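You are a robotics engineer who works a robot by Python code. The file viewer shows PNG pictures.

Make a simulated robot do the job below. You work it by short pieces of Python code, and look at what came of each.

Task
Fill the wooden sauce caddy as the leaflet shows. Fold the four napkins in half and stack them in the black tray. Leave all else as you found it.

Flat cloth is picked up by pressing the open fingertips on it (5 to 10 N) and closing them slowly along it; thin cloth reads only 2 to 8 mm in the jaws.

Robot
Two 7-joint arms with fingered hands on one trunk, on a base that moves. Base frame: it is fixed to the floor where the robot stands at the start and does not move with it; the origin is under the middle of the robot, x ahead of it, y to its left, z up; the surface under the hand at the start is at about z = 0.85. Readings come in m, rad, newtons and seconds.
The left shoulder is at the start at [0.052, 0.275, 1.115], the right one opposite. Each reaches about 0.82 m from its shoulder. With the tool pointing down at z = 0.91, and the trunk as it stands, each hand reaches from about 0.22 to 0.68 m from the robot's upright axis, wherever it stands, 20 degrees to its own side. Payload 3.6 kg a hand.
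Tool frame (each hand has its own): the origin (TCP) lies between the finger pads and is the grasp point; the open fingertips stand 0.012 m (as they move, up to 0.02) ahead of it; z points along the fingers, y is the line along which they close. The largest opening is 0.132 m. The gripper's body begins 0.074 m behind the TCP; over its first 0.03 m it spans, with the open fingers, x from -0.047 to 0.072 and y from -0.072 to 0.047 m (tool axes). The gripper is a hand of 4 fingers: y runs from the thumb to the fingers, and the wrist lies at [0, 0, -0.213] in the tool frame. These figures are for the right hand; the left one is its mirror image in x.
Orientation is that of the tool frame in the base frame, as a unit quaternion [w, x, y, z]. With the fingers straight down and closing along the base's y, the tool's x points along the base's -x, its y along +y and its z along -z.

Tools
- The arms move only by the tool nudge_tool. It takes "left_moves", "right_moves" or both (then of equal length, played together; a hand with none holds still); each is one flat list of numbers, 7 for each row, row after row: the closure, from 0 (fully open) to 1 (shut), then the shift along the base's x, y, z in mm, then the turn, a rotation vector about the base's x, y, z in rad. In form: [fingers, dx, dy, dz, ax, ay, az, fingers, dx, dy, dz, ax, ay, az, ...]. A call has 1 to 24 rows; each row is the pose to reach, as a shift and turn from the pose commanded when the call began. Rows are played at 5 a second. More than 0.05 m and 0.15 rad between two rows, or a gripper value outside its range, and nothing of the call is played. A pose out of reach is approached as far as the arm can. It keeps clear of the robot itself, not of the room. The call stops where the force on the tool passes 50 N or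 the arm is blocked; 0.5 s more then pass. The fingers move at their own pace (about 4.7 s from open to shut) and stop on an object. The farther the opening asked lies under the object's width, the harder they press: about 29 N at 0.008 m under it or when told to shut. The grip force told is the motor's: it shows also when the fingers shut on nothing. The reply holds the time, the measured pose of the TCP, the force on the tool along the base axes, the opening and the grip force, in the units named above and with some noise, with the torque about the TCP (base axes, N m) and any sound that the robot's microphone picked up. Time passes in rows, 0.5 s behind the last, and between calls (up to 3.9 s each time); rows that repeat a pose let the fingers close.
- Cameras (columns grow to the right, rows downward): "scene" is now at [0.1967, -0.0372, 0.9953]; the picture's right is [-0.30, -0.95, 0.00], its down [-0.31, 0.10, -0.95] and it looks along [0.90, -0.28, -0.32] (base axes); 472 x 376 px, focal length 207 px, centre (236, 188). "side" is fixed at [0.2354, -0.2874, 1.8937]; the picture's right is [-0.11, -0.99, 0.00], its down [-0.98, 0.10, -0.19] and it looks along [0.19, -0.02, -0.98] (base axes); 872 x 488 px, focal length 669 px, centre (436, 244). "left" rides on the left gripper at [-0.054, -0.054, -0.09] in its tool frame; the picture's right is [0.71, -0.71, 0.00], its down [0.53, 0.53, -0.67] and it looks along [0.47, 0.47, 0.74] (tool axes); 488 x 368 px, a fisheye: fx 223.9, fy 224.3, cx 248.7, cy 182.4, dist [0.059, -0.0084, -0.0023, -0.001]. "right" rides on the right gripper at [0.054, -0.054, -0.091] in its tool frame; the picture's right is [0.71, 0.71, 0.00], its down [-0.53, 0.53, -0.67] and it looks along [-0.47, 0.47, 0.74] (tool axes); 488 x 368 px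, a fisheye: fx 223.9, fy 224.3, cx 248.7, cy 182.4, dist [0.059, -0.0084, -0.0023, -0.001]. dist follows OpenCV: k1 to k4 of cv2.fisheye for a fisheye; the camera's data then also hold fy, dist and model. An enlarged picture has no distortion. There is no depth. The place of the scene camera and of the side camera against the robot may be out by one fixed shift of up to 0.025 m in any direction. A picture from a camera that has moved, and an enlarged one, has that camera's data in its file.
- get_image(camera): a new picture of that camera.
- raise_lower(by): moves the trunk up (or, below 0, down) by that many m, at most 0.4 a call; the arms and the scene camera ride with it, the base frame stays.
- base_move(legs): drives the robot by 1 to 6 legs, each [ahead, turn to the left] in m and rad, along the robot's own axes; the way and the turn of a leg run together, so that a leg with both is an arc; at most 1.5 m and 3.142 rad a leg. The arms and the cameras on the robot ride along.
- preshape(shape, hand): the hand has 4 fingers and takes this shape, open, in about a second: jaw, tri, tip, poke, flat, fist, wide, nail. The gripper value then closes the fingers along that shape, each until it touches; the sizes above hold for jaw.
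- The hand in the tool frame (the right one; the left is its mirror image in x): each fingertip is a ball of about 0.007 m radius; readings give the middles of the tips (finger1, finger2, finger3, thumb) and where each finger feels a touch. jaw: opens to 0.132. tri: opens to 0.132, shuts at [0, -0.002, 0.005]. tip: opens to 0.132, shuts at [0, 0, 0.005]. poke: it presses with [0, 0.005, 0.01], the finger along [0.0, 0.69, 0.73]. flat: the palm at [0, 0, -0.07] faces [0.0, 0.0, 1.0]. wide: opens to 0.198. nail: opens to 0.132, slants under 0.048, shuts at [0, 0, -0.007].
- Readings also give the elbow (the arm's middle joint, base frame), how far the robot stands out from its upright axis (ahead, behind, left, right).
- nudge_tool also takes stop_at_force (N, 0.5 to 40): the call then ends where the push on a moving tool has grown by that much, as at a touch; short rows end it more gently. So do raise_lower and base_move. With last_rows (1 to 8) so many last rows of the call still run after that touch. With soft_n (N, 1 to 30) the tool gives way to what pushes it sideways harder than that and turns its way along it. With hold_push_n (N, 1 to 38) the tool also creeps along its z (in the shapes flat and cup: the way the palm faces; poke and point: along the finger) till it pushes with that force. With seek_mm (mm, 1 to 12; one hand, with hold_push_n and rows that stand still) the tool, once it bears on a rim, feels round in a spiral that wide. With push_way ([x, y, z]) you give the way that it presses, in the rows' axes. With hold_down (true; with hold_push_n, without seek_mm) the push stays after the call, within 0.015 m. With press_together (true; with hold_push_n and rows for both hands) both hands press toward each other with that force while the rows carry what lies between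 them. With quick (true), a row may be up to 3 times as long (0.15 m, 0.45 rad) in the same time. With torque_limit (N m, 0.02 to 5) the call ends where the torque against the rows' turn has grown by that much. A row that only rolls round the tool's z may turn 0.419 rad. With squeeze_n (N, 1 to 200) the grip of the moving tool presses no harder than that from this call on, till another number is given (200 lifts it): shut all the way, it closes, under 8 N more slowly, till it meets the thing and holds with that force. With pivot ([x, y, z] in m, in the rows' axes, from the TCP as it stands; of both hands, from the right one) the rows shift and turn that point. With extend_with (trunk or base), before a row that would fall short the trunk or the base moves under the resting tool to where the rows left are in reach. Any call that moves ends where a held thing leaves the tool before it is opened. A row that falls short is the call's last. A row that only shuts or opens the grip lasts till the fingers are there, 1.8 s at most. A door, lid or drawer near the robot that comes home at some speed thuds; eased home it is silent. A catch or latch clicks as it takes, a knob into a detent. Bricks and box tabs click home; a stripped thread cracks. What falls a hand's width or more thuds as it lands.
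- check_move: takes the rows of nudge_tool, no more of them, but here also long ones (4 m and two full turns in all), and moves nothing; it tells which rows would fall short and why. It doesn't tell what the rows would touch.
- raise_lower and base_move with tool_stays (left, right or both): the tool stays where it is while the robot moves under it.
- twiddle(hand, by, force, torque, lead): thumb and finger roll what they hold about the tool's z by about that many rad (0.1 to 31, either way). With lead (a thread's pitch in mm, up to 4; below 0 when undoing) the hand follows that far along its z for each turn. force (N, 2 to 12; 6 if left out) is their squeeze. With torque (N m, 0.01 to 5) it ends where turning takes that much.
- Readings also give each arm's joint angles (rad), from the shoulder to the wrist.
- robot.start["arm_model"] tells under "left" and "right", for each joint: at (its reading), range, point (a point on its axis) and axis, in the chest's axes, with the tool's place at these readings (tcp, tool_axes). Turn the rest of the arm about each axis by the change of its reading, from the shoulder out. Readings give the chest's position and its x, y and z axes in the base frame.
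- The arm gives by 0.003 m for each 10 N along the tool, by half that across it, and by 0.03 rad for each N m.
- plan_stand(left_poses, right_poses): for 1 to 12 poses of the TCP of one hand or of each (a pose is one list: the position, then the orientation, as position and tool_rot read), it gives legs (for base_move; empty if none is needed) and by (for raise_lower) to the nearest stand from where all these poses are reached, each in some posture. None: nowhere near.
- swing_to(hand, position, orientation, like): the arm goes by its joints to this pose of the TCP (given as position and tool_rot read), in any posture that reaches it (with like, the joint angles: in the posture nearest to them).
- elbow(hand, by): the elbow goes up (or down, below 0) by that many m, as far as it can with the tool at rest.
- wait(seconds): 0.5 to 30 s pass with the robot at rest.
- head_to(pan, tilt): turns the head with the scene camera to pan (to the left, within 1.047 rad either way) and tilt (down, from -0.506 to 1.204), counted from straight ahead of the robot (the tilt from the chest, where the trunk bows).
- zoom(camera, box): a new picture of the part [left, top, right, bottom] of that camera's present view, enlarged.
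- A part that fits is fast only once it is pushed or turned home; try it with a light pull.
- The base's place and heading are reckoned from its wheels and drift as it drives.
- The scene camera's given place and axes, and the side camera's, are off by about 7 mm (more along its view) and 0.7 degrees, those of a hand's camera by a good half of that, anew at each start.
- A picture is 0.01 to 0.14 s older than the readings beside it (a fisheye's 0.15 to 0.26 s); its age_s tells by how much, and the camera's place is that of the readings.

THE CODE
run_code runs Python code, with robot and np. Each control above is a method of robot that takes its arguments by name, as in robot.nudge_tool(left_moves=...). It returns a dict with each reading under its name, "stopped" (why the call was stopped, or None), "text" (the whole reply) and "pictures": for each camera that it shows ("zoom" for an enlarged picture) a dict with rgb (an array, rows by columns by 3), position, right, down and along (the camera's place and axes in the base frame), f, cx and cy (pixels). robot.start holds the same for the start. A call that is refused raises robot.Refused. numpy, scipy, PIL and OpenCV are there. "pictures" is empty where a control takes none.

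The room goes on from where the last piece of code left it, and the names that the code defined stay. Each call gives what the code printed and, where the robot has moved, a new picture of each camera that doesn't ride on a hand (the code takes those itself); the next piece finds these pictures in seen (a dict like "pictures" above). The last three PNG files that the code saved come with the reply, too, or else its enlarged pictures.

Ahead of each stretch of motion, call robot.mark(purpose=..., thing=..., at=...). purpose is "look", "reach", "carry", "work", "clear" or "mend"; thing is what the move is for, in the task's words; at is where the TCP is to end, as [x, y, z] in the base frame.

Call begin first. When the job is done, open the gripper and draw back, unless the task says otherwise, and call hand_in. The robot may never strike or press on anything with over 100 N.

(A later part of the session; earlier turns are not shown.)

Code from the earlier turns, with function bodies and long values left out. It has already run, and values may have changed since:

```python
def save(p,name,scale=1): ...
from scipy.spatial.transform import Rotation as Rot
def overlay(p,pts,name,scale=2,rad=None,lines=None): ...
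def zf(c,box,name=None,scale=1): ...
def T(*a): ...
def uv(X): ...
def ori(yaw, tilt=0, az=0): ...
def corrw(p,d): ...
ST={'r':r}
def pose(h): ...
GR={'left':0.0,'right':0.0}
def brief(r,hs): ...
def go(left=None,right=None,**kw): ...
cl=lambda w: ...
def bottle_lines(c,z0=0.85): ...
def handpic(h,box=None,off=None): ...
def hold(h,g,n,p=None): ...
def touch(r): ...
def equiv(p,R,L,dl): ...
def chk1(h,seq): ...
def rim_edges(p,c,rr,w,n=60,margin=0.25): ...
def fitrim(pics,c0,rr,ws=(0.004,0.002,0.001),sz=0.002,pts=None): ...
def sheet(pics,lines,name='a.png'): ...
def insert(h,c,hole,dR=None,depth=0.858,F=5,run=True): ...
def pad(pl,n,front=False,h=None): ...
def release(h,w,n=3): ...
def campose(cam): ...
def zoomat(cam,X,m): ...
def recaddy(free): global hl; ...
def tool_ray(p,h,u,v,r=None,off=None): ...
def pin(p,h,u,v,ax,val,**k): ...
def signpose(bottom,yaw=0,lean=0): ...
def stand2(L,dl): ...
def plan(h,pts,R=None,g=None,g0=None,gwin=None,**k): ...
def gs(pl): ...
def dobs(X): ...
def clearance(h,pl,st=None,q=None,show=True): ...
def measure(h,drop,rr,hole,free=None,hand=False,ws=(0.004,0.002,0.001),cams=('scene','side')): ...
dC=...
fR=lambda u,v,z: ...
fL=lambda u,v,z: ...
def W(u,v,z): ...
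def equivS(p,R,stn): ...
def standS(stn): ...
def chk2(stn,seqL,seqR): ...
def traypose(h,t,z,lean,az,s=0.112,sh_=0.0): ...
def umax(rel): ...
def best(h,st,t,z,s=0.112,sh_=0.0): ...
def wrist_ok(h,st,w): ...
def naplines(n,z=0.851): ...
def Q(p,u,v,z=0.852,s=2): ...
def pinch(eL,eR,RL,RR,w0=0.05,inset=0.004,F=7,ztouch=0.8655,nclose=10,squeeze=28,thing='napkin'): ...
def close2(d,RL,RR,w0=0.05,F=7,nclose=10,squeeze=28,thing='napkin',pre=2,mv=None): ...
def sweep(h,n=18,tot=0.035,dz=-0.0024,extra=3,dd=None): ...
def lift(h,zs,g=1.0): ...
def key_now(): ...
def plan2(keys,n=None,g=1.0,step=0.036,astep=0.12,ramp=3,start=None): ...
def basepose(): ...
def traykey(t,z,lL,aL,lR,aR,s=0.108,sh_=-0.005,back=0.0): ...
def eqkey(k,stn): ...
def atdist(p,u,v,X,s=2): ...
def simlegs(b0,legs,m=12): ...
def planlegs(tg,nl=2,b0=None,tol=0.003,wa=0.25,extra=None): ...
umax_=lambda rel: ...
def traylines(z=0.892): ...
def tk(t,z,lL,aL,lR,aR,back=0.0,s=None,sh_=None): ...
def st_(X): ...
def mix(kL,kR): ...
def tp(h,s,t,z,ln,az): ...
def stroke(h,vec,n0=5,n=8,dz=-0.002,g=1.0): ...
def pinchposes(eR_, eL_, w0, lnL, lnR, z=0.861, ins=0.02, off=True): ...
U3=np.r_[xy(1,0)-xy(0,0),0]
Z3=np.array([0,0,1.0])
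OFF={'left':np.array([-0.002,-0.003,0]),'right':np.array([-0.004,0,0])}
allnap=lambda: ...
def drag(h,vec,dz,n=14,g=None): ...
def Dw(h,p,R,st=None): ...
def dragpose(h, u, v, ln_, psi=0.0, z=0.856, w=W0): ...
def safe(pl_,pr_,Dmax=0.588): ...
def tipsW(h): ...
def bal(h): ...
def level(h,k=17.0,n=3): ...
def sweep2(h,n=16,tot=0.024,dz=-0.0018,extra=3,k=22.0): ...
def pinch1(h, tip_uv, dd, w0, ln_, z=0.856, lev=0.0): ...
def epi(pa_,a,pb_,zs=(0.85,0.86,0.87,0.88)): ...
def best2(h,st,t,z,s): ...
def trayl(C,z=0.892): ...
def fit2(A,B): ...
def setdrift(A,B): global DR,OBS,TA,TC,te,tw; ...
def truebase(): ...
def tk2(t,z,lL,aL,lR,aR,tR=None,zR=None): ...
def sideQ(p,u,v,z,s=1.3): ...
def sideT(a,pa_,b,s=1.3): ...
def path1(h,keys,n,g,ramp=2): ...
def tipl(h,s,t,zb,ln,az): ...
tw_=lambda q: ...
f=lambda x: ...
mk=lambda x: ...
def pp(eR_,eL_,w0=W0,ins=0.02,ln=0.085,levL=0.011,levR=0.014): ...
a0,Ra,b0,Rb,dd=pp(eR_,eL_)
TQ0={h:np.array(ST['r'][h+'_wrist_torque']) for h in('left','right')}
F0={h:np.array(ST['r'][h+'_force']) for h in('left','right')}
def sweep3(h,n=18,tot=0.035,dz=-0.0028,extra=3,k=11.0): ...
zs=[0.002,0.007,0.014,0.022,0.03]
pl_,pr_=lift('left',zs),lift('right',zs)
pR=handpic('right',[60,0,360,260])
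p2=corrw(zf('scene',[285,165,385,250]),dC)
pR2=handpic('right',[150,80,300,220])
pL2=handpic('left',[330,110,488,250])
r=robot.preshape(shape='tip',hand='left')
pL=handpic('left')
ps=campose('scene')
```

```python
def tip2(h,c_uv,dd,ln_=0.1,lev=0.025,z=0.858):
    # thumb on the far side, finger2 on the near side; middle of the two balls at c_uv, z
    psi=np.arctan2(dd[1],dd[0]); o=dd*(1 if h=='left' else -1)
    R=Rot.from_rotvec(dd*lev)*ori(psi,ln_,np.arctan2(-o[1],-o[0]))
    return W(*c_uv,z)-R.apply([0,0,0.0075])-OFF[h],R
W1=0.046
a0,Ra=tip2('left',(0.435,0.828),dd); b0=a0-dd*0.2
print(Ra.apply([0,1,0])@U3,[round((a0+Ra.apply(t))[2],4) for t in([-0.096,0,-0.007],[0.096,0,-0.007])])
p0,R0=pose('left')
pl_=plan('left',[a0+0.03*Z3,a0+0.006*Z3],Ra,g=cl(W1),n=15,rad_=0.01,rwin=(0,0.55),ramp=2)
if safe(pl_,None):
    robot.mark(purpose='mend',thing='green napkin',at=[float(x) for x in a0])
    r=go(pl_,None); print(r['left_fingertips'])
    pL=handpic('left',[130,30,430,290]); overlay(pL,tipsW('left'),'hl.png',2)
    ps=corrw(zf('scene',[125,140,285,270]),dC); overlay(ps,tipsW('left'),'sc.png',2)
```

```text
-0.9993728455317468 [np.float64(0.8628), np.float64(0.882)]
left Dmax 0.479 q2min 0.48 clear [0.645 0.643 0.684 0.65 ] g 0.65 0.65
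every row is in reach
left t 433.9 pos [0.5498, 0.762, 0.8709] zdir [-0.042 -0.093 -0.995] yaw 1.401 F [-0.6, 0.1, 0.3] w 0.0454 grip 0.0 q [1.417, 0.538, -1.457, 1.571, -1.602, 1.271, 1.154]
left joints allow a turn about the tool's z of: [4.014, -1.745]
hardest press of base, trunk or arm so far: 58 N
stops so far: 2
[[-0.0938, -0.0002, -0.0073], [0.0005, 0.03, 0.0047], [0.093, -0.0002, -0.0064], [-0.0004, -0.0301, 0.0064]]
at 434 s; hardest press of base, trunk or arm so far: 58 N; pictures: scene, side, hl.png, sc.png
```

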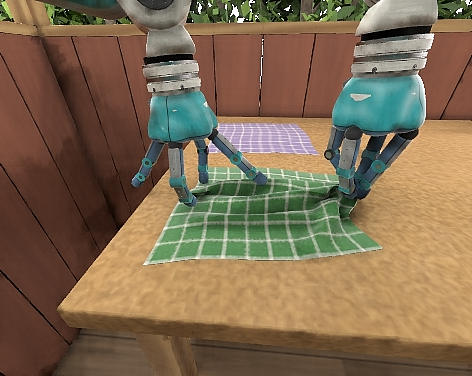

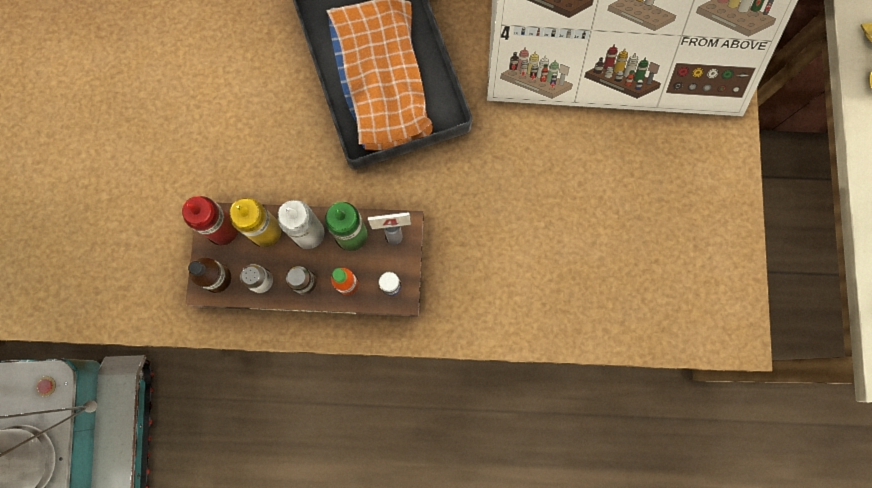

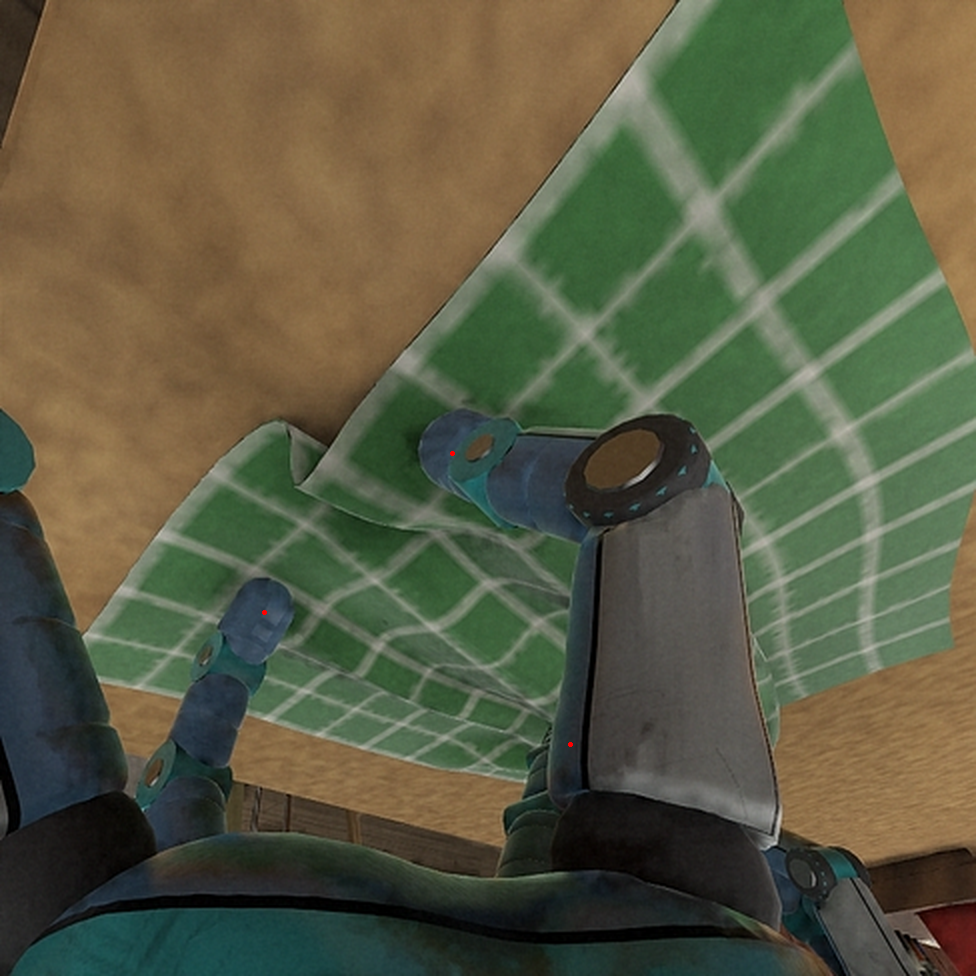

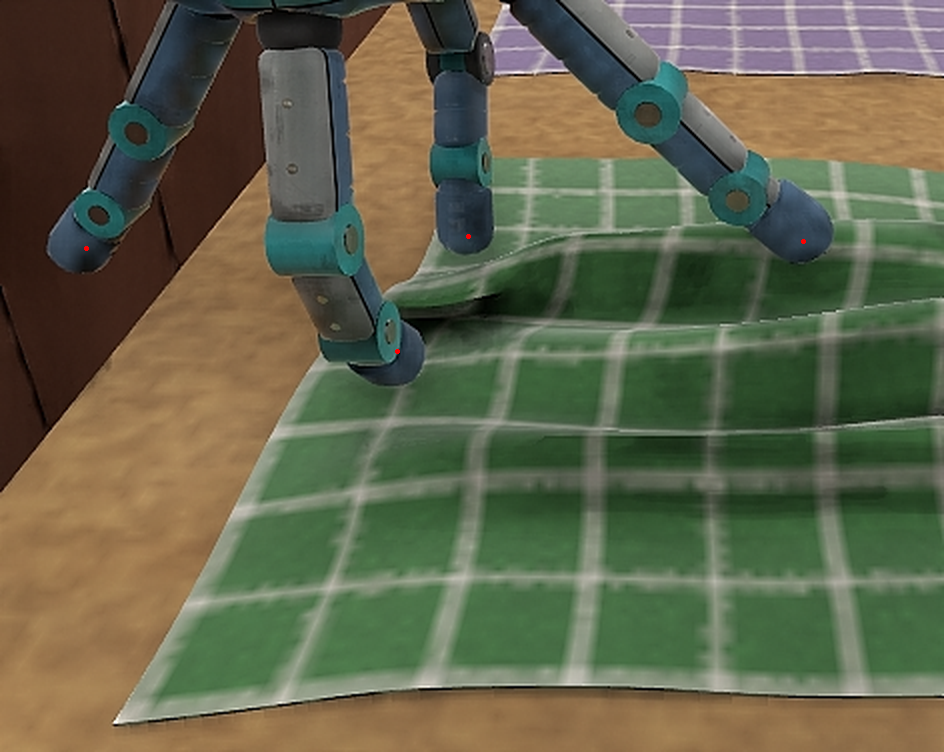

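```python
TQ0['left']=np.array(ST['r']['left_wrist_torque']); F0['left']=np.array(ST['r']['left_force'])
p0,R0=pose('left'); R1=Rot.from_rotvec(dd*(-0.015))*R0
robot.mark(purpose='mend',thing='green napkin',at=[float(x) for x in p0-0.008*Z3])
r=go([(cl(W1),p0-0.004*Z3,R1)]+[(cl(W1),p0-0.006*Z3,R1)]*5,None,hold_push_n=7)
c,Fz,_=bal('left'); p0,R0=pose('left'); R1=Rot.from_rotvec(dd*np.clip(-c*Fz/8,-0.03,0.03))*R0
W2=0.076
r=go([(cl(W1),p0,R1)]+[(cl(W1+(W2-W1)*min(1,(i+1)/6)),p0,R1) for i in range(9)],None,hold_push_n=7); bal('left'); print(r['left_fingertips'])
pL=handpic('left',[130,30,430,290]); overlay(pL,tipsW('left'),'hl.png',2)
ps=corrw(zf('scene',[125,140,285,280]),dC); overlay(ps,tipsW('left'),'sc.png',2)
```

```text
left t 435.6 pos [0.5501, 0.7616, 0.8611] zdir [-0.028 -0.094 -0.995] yaw 1.4 F [-1.3, 1.2, 5.9] w 0.0467 grip 0.1 q [1.405, 0.531, -1.47, 1.569, -1.632, 1.25, 1.161]
left joints allow a turn about the tool's z of: [4.014, -1.745]
hardest press of base, trunk or arm so far: 58 N
stops so far: 2
left Fz 5.6 cop across(far+) -0.019 along(+left) 0.0035
left t 438.2 pos [0.549, 0.7602, 0.8606] zdir [-0.032 -0.098 -0.995] yaw 1.4 F [-2.3, 0.4, 8.5] w 0.0869 grip 0.1 q [1.401, 0.525, -1.468, 1.564, -1.627, 1.25, 1.157]
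left joints allow a turn about the tool's z of: [4.014, -1.92]
hardest press of base, trunk or arm so far: 58 N
stops so far: 2
left Fz 8.2 cop across(far+) 0.0101 along(+left) 0.0062
[[-0.0917, 0.0002, -0.0062], [0.0005, 0.0371, 0.0048], [0.0957, 0.0002, -0.0099], [0.0007, -0.0382, 0.0037]]
at 439 s; hardest press of base, trunk or arm so far: 58 N; pictures: scene, side, hl.png, sc.png
```

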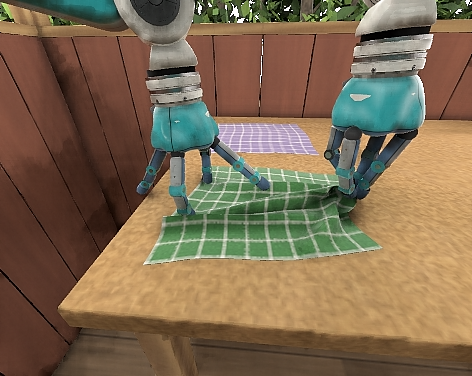

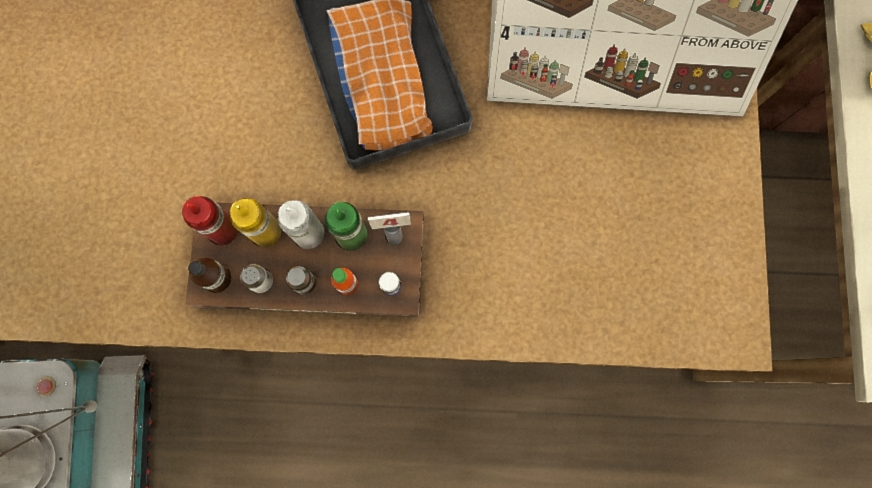

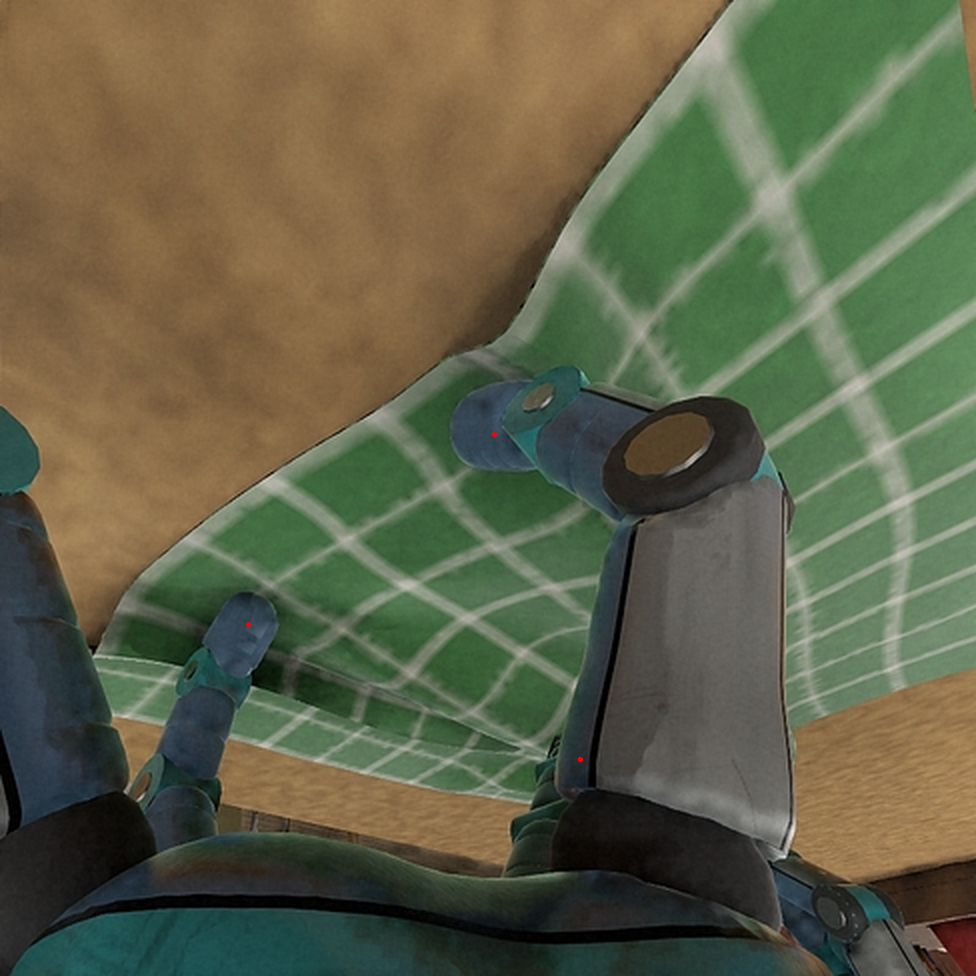

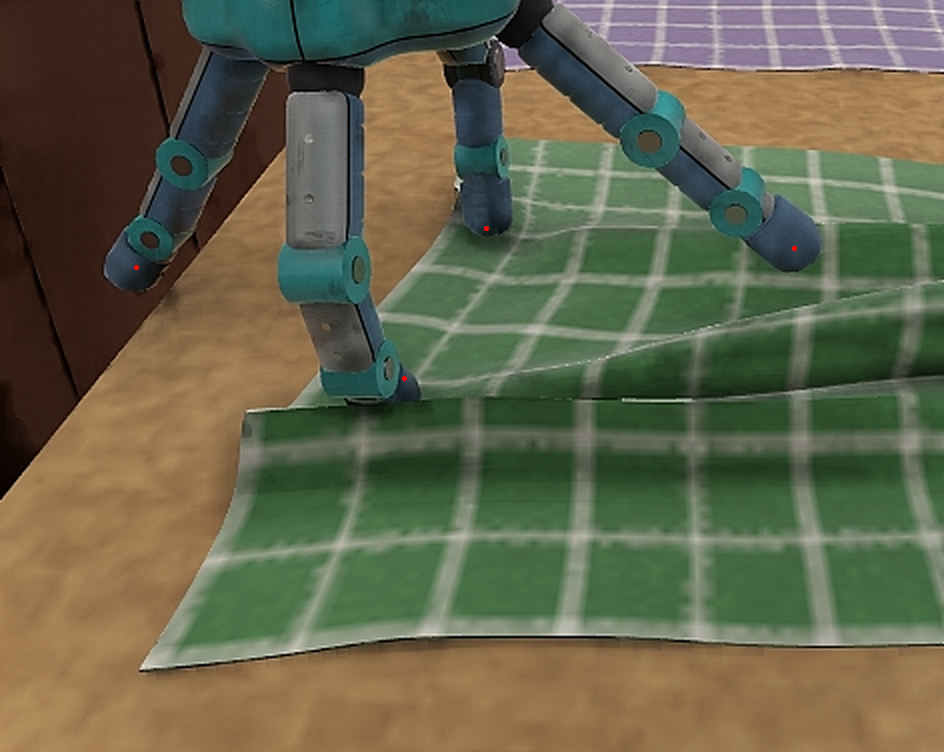

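```python
r=robot.wait(seconds=0.5) if False else ST['r']
print('col1',[Q(pL,*a,0.850).round(4).tolist() for a in((272,584),(358,537),(450,484),(640,337),(775,192))])
print('edge',[Q(pL,*a,0.850).round(4).tolist() for a in((183,538),(262,480),(373,412),(470,350))])
print('scene col1',[Q(ps,*a,0.851).round(4).tolist() for a in((457,326),(490,279))])
print([(uv(t).round(4),round(t[2],4)) for t in tipsW('left')])
for a,b in(((457,326),(358,537)),((490,279),(450,484))):
    X,e=T((ps,2,*a),(pL,2,*b)); print(uv(X).round(4),X[2].round(4),e)
```

```text
col1 [[0.4078, 0.8277], [0.4336, 0.8221], [0.4577, 0.8175], [0.5003, 0.8168], [0.5236, 0.8224]]
edge [[0.407, 0.8528], [0.4318, 0.8488], [0.4583, 0.8423], [0.4782, 0.8378]]
scene col1 [[0.4284, 0.8227], [0.4529, 0.8193]]
[(array([0.4368, 0.9188]), np.float64(0.8574)), (array([0.3972, 0.827 ]), np.float64(0.8564)), (array([0.4318, 0.7328]), np.float64(0.8802)), (array([0.4725, 0.8248]), np.float64(0.8564))]
[0.4325 0.8227] 0.8489 [1.3 1.3]
[0.4569 0.819 ] 0.8496 [1.7 1.7]
at 439 s; hardest press of base, trunk or arm so far: 58 N; pictures: none, as the robot has not moved
```

```python
p0,R0=pose('left'); R1=Rot.from_rotvec(dd*(-0.008))*R0
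pl_=[(1.0,p0-U3*0.002*min(1,(i+1)/10),R1) for i in range(17)]
robot.mark(purpose='work',thing='green napkin',at=[float(x) for x in pl_[-1][1]])
r=go(pl_,None,hold_push_n=8,squeeze_n=25); print(r['left_fingertips']); bal('left')
pL=handpic('left',[130,30,430,290]); save(pL,'hl.png',2)
ps=corrw(zf('scene',[125,140,285,280]),dC); save(ps,'sc.png',2)
```

```text
left t 442.3 pos [0.5478, 0.7605, 0.8606] zdir [-0.03  -0.101 -0.994] yaw 1.401 F [-0.8, 0.2, 6.9] w 0.0762 grip 0.1 q [1.401, 0.532, -1.468, 1.576, -1.632, 1.246, 1.168]
left joints allow a turn about the tool's z of: [4.014, -1.745]
hardest press of base, trunk or arm so far: 58 N
stops so far: 2
[[-0.091, -0.0001, -0.0047], [-0.0006, 0.0447, 0.0052], [0.0957, 0.0002, -0.0099], [0.0001, -0.0437, 0.005]]
left Fz 6.6 cop across(far+) -0.0023 along(+left) -0.0113
at 442 s; hardest press of base, trunk or arm so far: 58 N; pictures: scene, side, hl.png, sc.png
```

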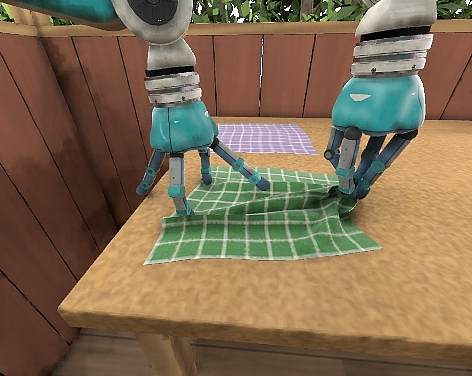

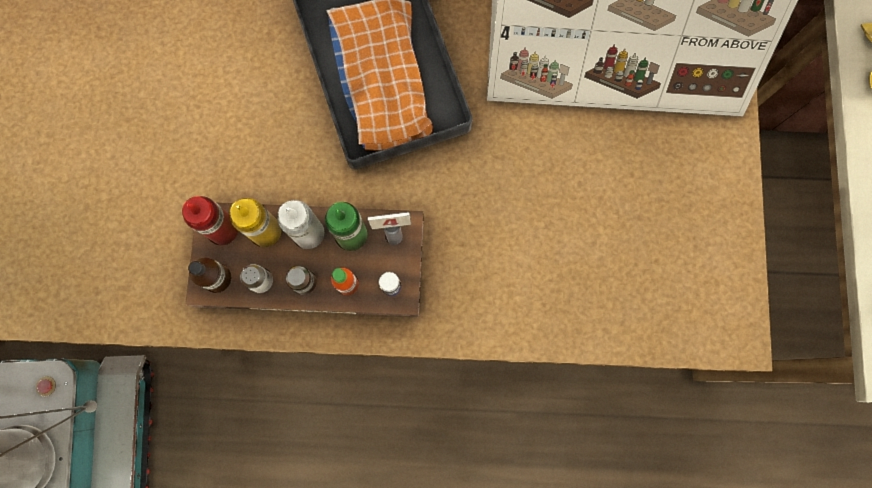

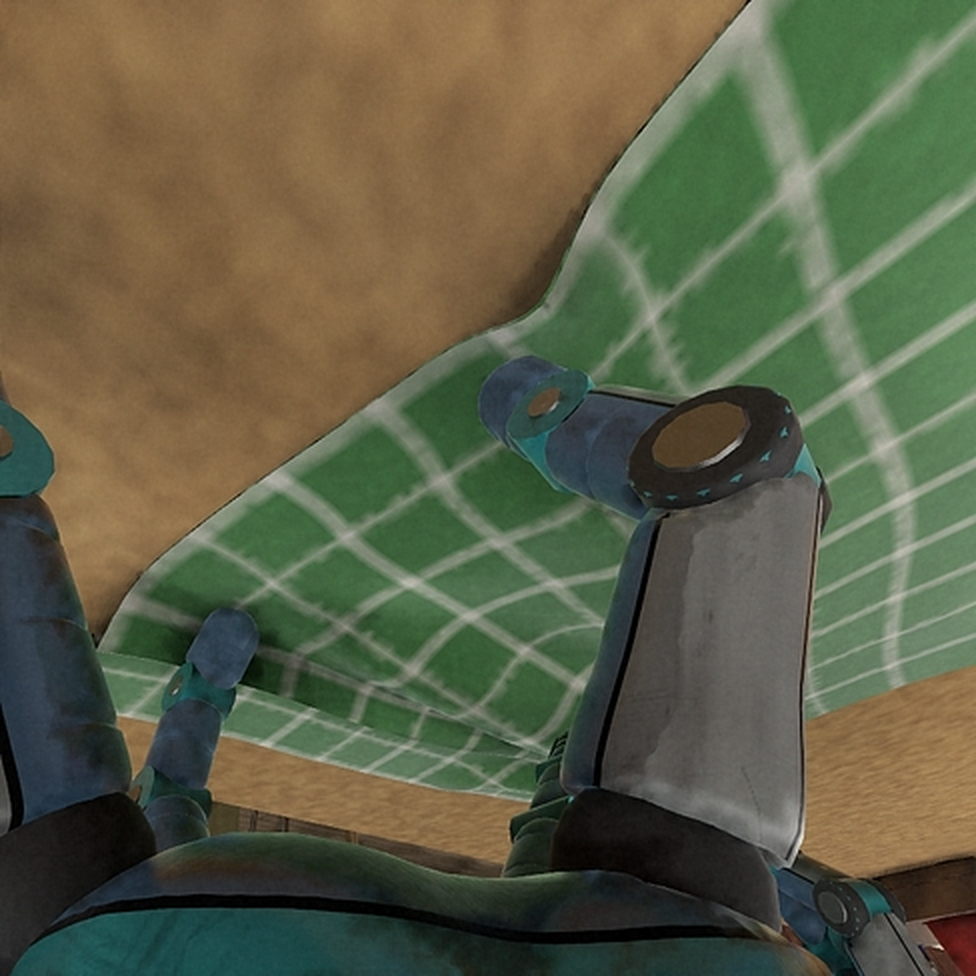

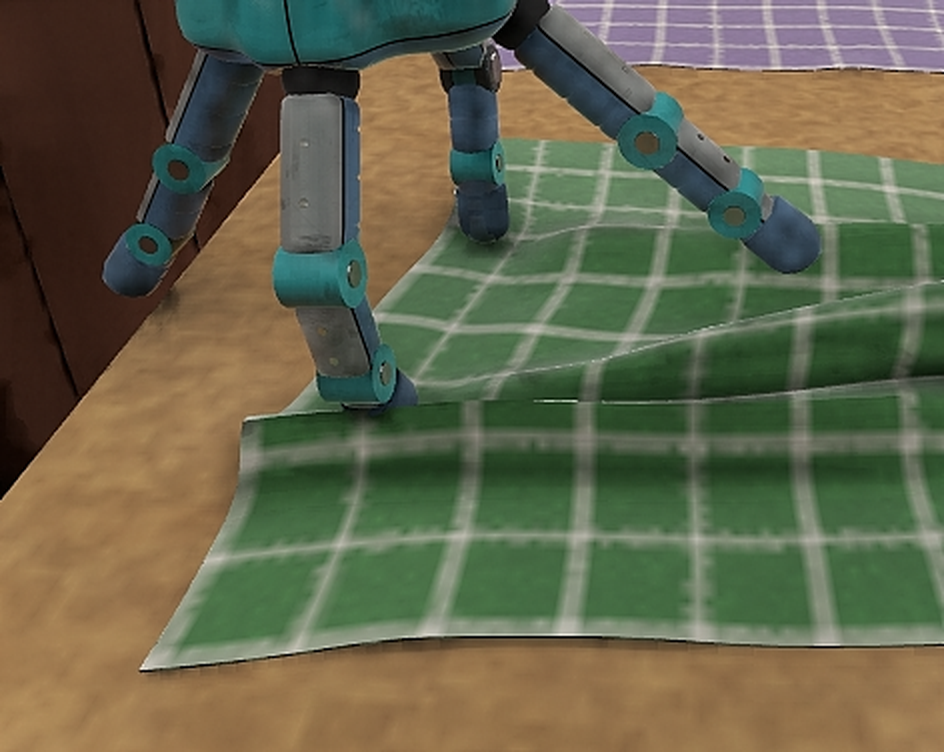

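```python
print(r['text'][:1800]); print(gs(pl_),GR)
ps=corrw(zf('scene',[125,140,285,280]),dC); save(ps,'sc.png',2)
```

```text
time: 442.3
left_position: [0.5478, 0.7605, 0.8606]
left_tool_rot: [-0.044, -0.644, 0.763, -0.029]
left_force: [-0.8, 0.2, 6.9]
left_mean force: [-0.79, 0.14, 7.53]
left_wrist_torque: [-0.08, -0.07, -0.01]
left_gripper_width: 0.0762
left_grasp_force: 0.1
left_shape: tip
left_fingertips: [[-0.091, -0.0001, -0.0047], [-0.0006, 0.0447, 0.0052], [0.0957, 0.0002, -0.0099], [0.0001, -0.0437, 0.005]]
left_joint angles: [1.401, 0.532, -1.468, 1.576, -1.632, 1.246, 1.168]
left_elbow: [0.4642, 1.0479, 1.1441]
right_position: [0.5199, 0.5485, 0.8889]
right_tool_rot: [0.041, 0.888, -0.459, 0.004]
right_force: [-0.2, -0.1, 0.1]
right_mean force: [-0.13, -0.03, -0.04]
right_wrist_torque: [0.01, -0.03, 0.0]
right_gripper_width: 0.0053
right_grasp_force: 25.0
right_shape: jaw
right_fingertips: [[0.0011, 0.0, 0.0081], [0.0004, 0.0059, 0.0103], [-0.0112, -0.0005, 0.0062], [0.0002, -0.006, 0.0001]]
right_joint angles: [1.346, 0.803, -1.4, 1.854, -1.682, 1.471, 0.689]
right_elbow: [0.4238, 0.2999, 1.1581]
left joints allow a turn about the tool's z of: [4.014, -1.745]
trunk travel left (down, up): [-0.445, 0.23]
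robot x, y, heading: [0.1062, 0.7189, -0.017]
stands out: [0.53, 0.26, 0.4, 0.48]
chest position: [0.1122, 0.721, 1.1685]
chest axes: [[0.9996, -0.0198, -0.0225], [0.0198, 0.9998, 0.0001], [0.0224, -0.0005, 0.9997]]
head pan, tilt: [0.0, 0.552]
hardest press of base, trunk or arm so far: 58 N
stops so far: 2
[1.0, 1.0, 1.0, 1.0, 1.0, 1.0, 1.0, 1.0, 1.0, 1.0, 1.0, 1.0, 1.0, 1.0, 1.0, 1.0, 1.0] {'left': 1.0, 'right': 1.0}
at 442 s; hardest press of base, trunk or arm so far: 58 N; pictures: sc.png
```

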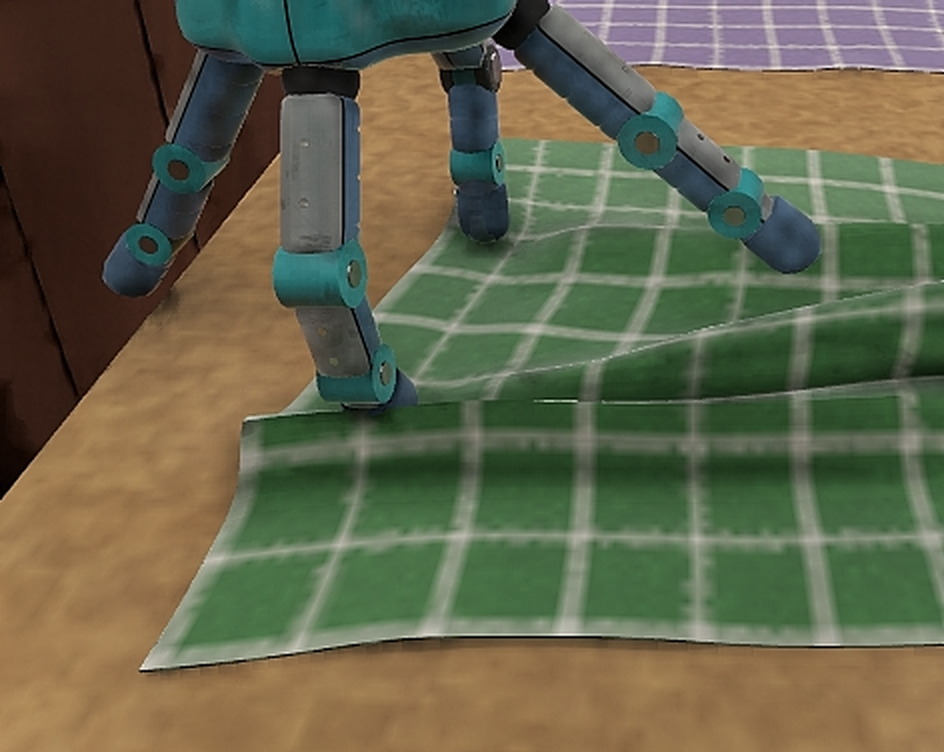

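```python
p0,R0=pose('left'); W1=0.051
print(Q(handpic('left',[130,30,430,290]),357,535,0.850))
tg=p0+W(0.4285,0.829,0)-np.r_[(p0+OFF['left'])[:2],0]
R1=Rot.from_rotvec(dd*(-0.01))*R0
pl_=[(cl(0.076),p0+0.006*Z3,R0),(cl(W1),p0+0.011*Z3,R1)]+[(cl(W1),p0+(tg-p0)*f+Z3*z,R1) for f,z in((0.3,0.013),(0.6,0.013),(0.9,0.012),(1,0.010),(1,0.007),(1,0.004),(1,0.002))]
robot.mark(purpose='mend',thing='green napkin',at=[float(x) for x in tg])
r=go(pl_,None); print(r['left_fingertips'])
pL=handpic('left',[130,30,430,290]); overlay(pL,tipsW('left'),'hl.png',2)
ps=corrw(zf('scene',[125,140,285,280]),dC); overlay(ps,tipsW('left'),'sc.png',2)
```

```text
[0.4332 0.8232]
left t 444.2 pos [0.5433, 0.7641, 0.861] zdir [-0.025 -0.097 -0.995] yaw 1.402 F [-0.8, 0.5, 3.0] w 0.0522 grip 0.0 q [1.4, 0.546, -1.471, 1.609, -1.644, 1.246, 1.189]
left joints allow a turn about the tool's z of: [4.189, -1.745]
hardest press of base, trunk or arm so far: 58 N
stops so far: 2
[[-0.096, 0.0005, -0.0091], [0.0005, 0.0319, 0.0059], [0.0931, 0.0, -0.007], [0.0005, -0.0329, 0.0054]]
at 444 s; hardest press of base, trunk or arm so far: 58 N; pictures: scene, side, hl.png, sc.png
```

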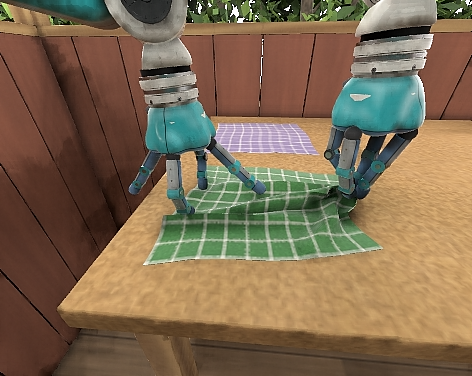

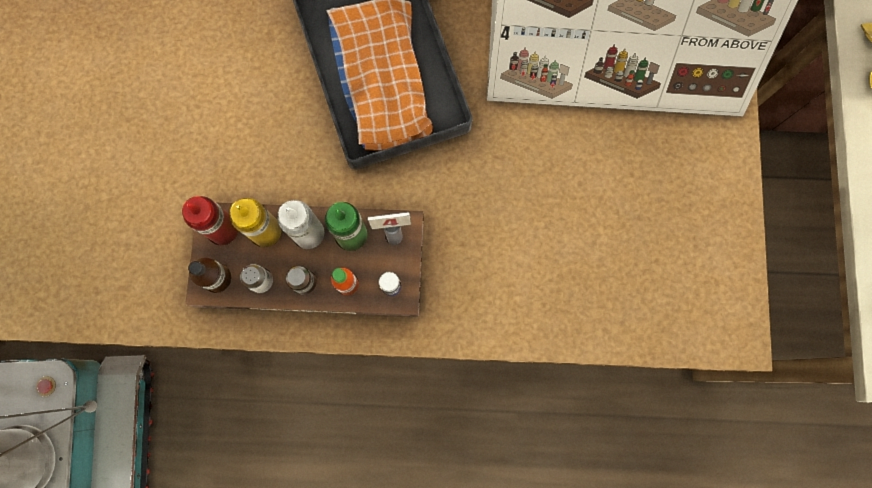

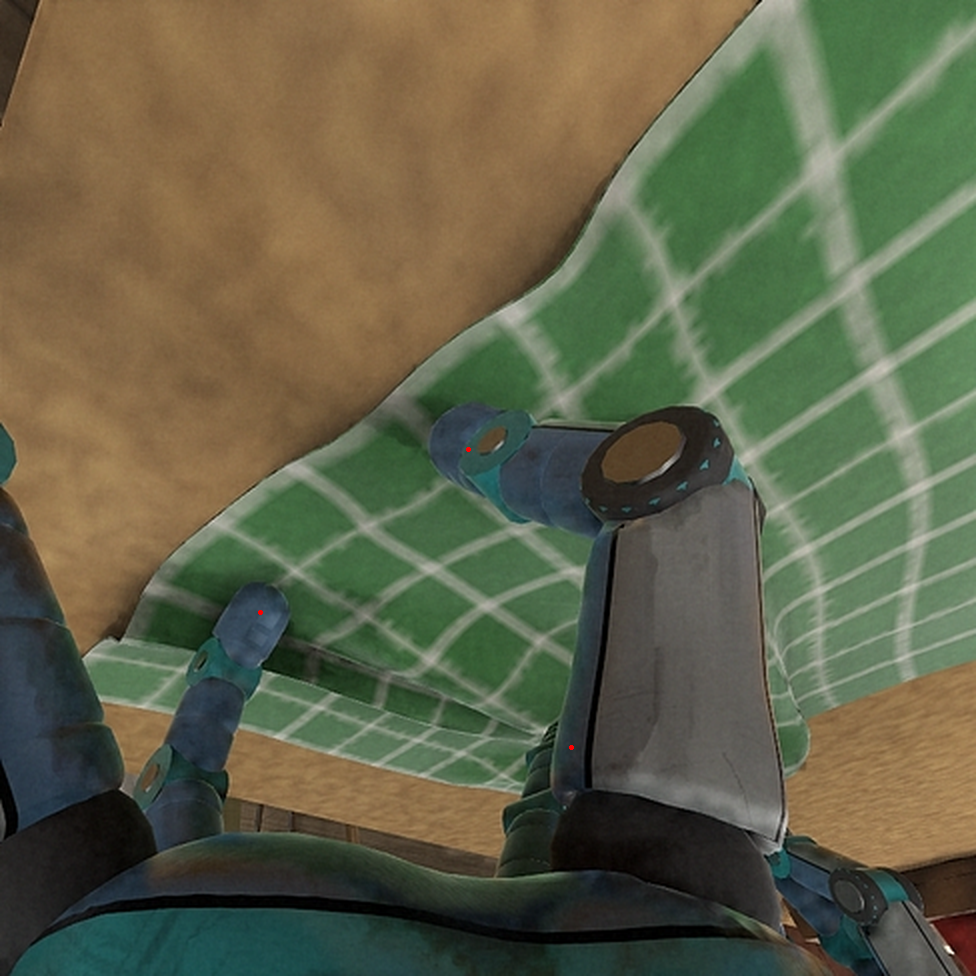

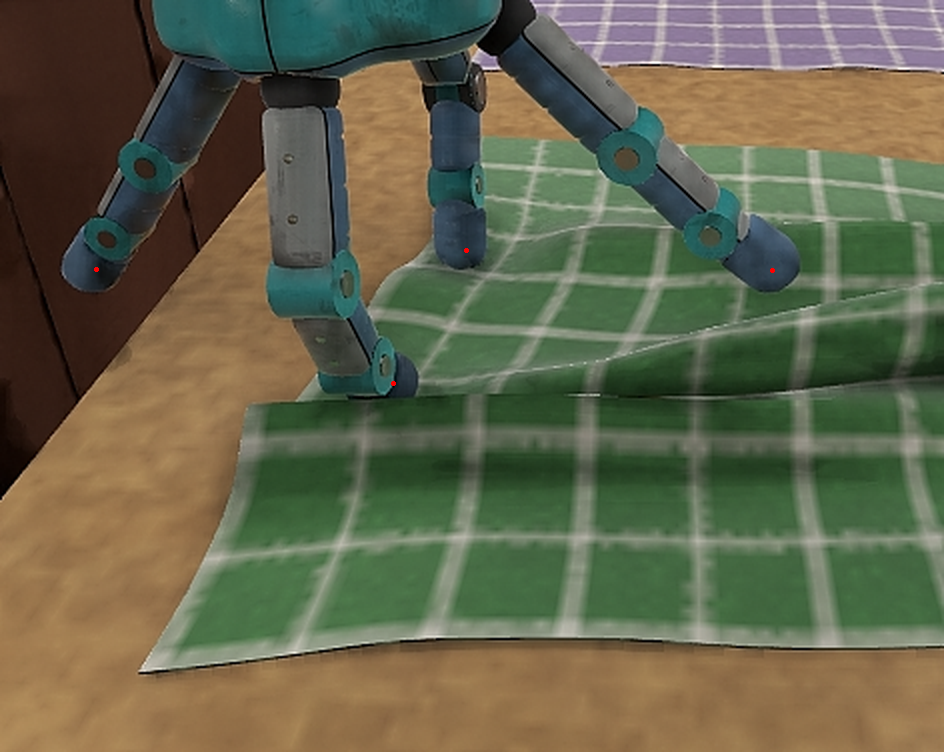

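```python
robot.mark(purpose='work',thing='green napkin',at=[float(x) for x in pose('left')[0]])
r=go(hold('left',cl(W1),4),None,hold_push_n=8)
c,Fz,_=bal('left'); p0,R0=pose('left'); R1=Rot.from_rotvec(dd*np.clip(-c*Fz/8,-0.025,0.025))*R0
r=go([(cl(W1),p0,R1)]+[(1.0,p0-Z3*0.0003,R1)]*14,None,hold_push_n=8,squeeze_n=25); print(r['left_fingertips']); bal('left')
pL=handpic('left',[130,30,430,290]); save(pL,'hl.png',2)
ps=corrw(zf('scene',[125,140,285,280]),dC); save(ps,'sc.png',2)
```

```text
left t 445.3 pos [0.5434, 0.7641, 0.8611] zdir [-0.025 -0.097 -0.995] yaw 1.404 F [-0.9, 1.5, 8.4] w 0.0506 grip 0.1 q [1.4, 0.546, -1.471, 1.607, -1.644, 1.246, 1.187]
left joints allow a turn about the tool's z of: [4.189, -1.745]
hardest press of base, trunk or arm so far: 58 N
stops so far: 2
left Fz 8.1 cop across(far+) -0.0075 along(+left) 0.0029
left t 449.0 pos [0.5447, 0.7636, 0.8585] zdir [-0.024 -0.096 -0.995] yaw 1.403 F [0.8, 0.6, 7.8] w 0.0091 grip 25.0 q [1.396, 0.541, -1.473, 1.599, -1.649, 1.244, 1.185]
left_touch: [[-0.0838, 0.0002, 0.0017], -, -, -]
left joints allow a turn about the tool's z of: [4.189, -1.745]
hardest press of base, trunk or arm so far: 58 N
stops so far: 2
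[[-0.0863, 0.0002, -0.0019], [-0.0002, 0.0091, 0.003], [0.0752, -0.0001, 0.0033], [-0.0003, -0.0027, 0.0029]]
left Fz 7.5 cop across(far+) -0.0063 along(+left) 0.0238
at 449 s; hardest press of base, trunk or arm so far: 58 N; pictures: scene, side, hl.png, sc.png
```

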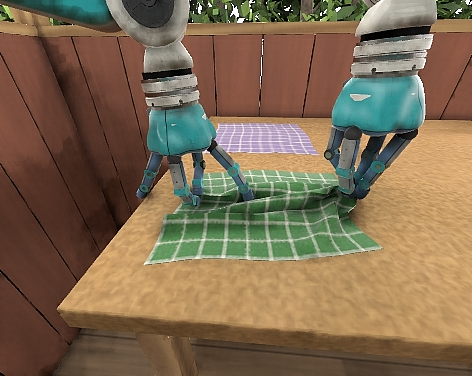

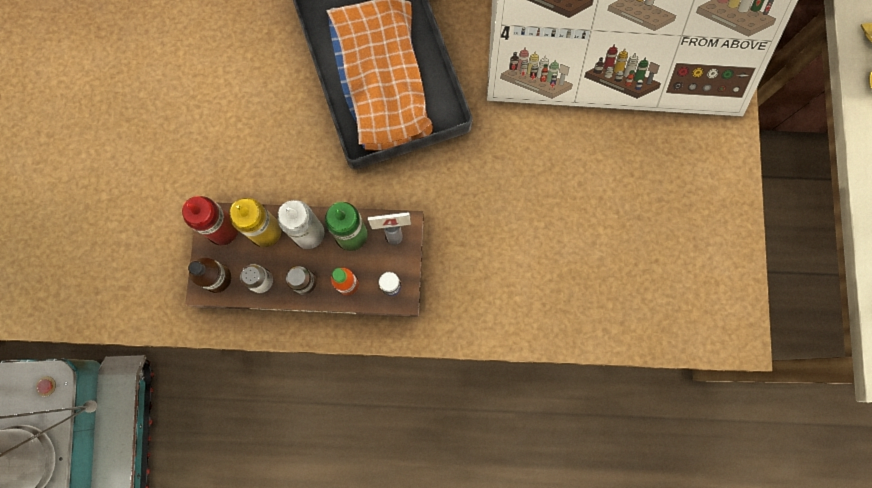

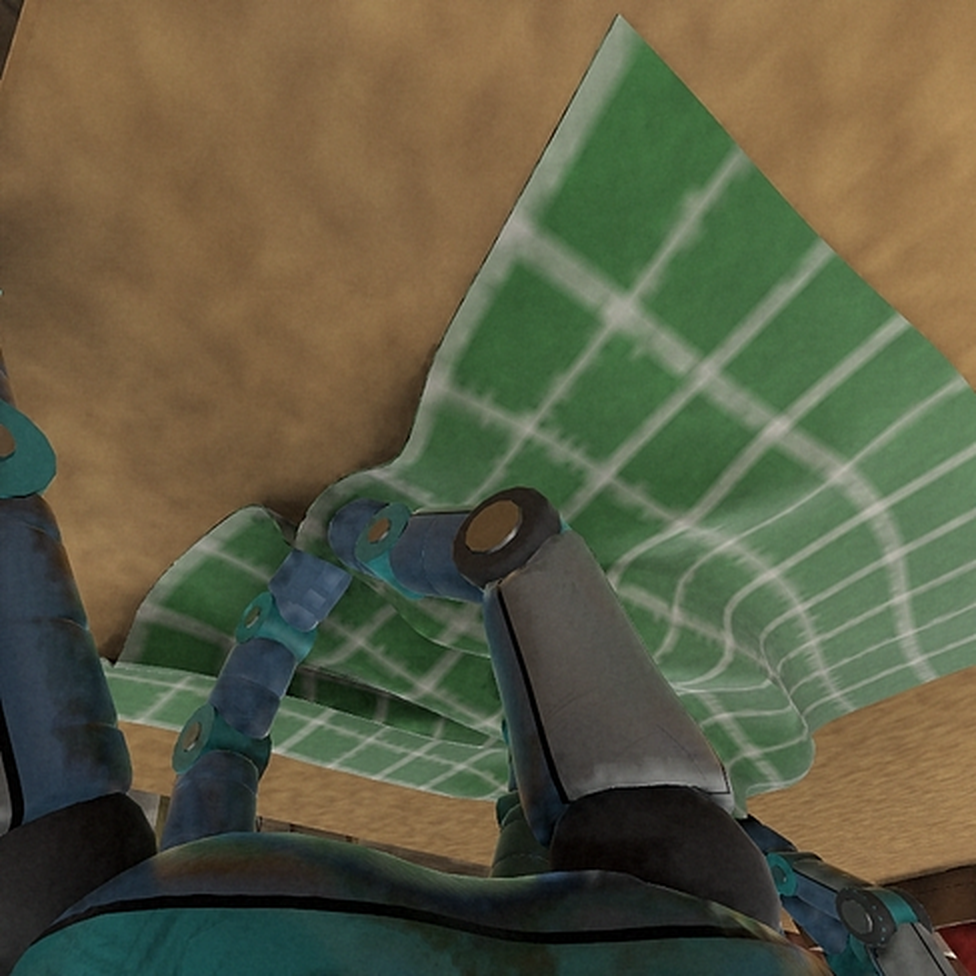

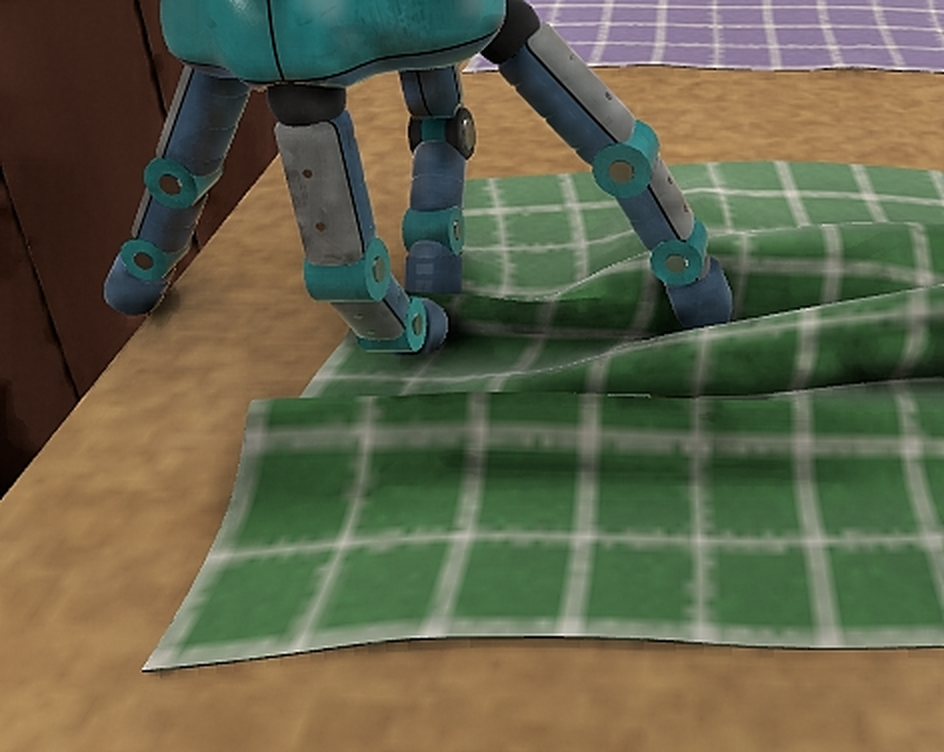

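```python
pl_=lift('left',[0.002,0.007,0.014,0.022,0.03])
robot.mark(purpose='work',thing='green napkin',at=[float(x) for x in pl_[-1][1]])
r=go(pl_,None,squeeze_n=25); print(r['left_fingertips'])
pL=handpic('left',[130,30,430,290]); save(pL,'hl.png',2)
ps=corrw(zf('scene',[125,140,285,280]),dC); save(ps,'sc.png',2)
```

```text
left t 450.5 pos [0.5435, 0.7637, 0.8853] zdir [-0.025 -0.097 -0.995] yaw 1.404 F [-0.2, -0.2, 0.0] w 0.0077 grip 10.8 q [1.435, 0.567, -1.443, 1.637, -1.609, 1.281, 1.197]
left joints allow a turn about the tool's z of: [4.189, -1.745]
hardest press of base, trunk or arm so far: 58 N
stops so far: 2
[[-0.0823, 0.0002, 0.002], [-0.0005, 0.0081, 0.0035], [0.0748, -0.0001, 0.0054], [-0.0006, -0.0037, 0.0032]]
at 451 s; hardest press of base, trunk or arm so far: 58 N; pictures: scene, side, hl.png, sc.png
```

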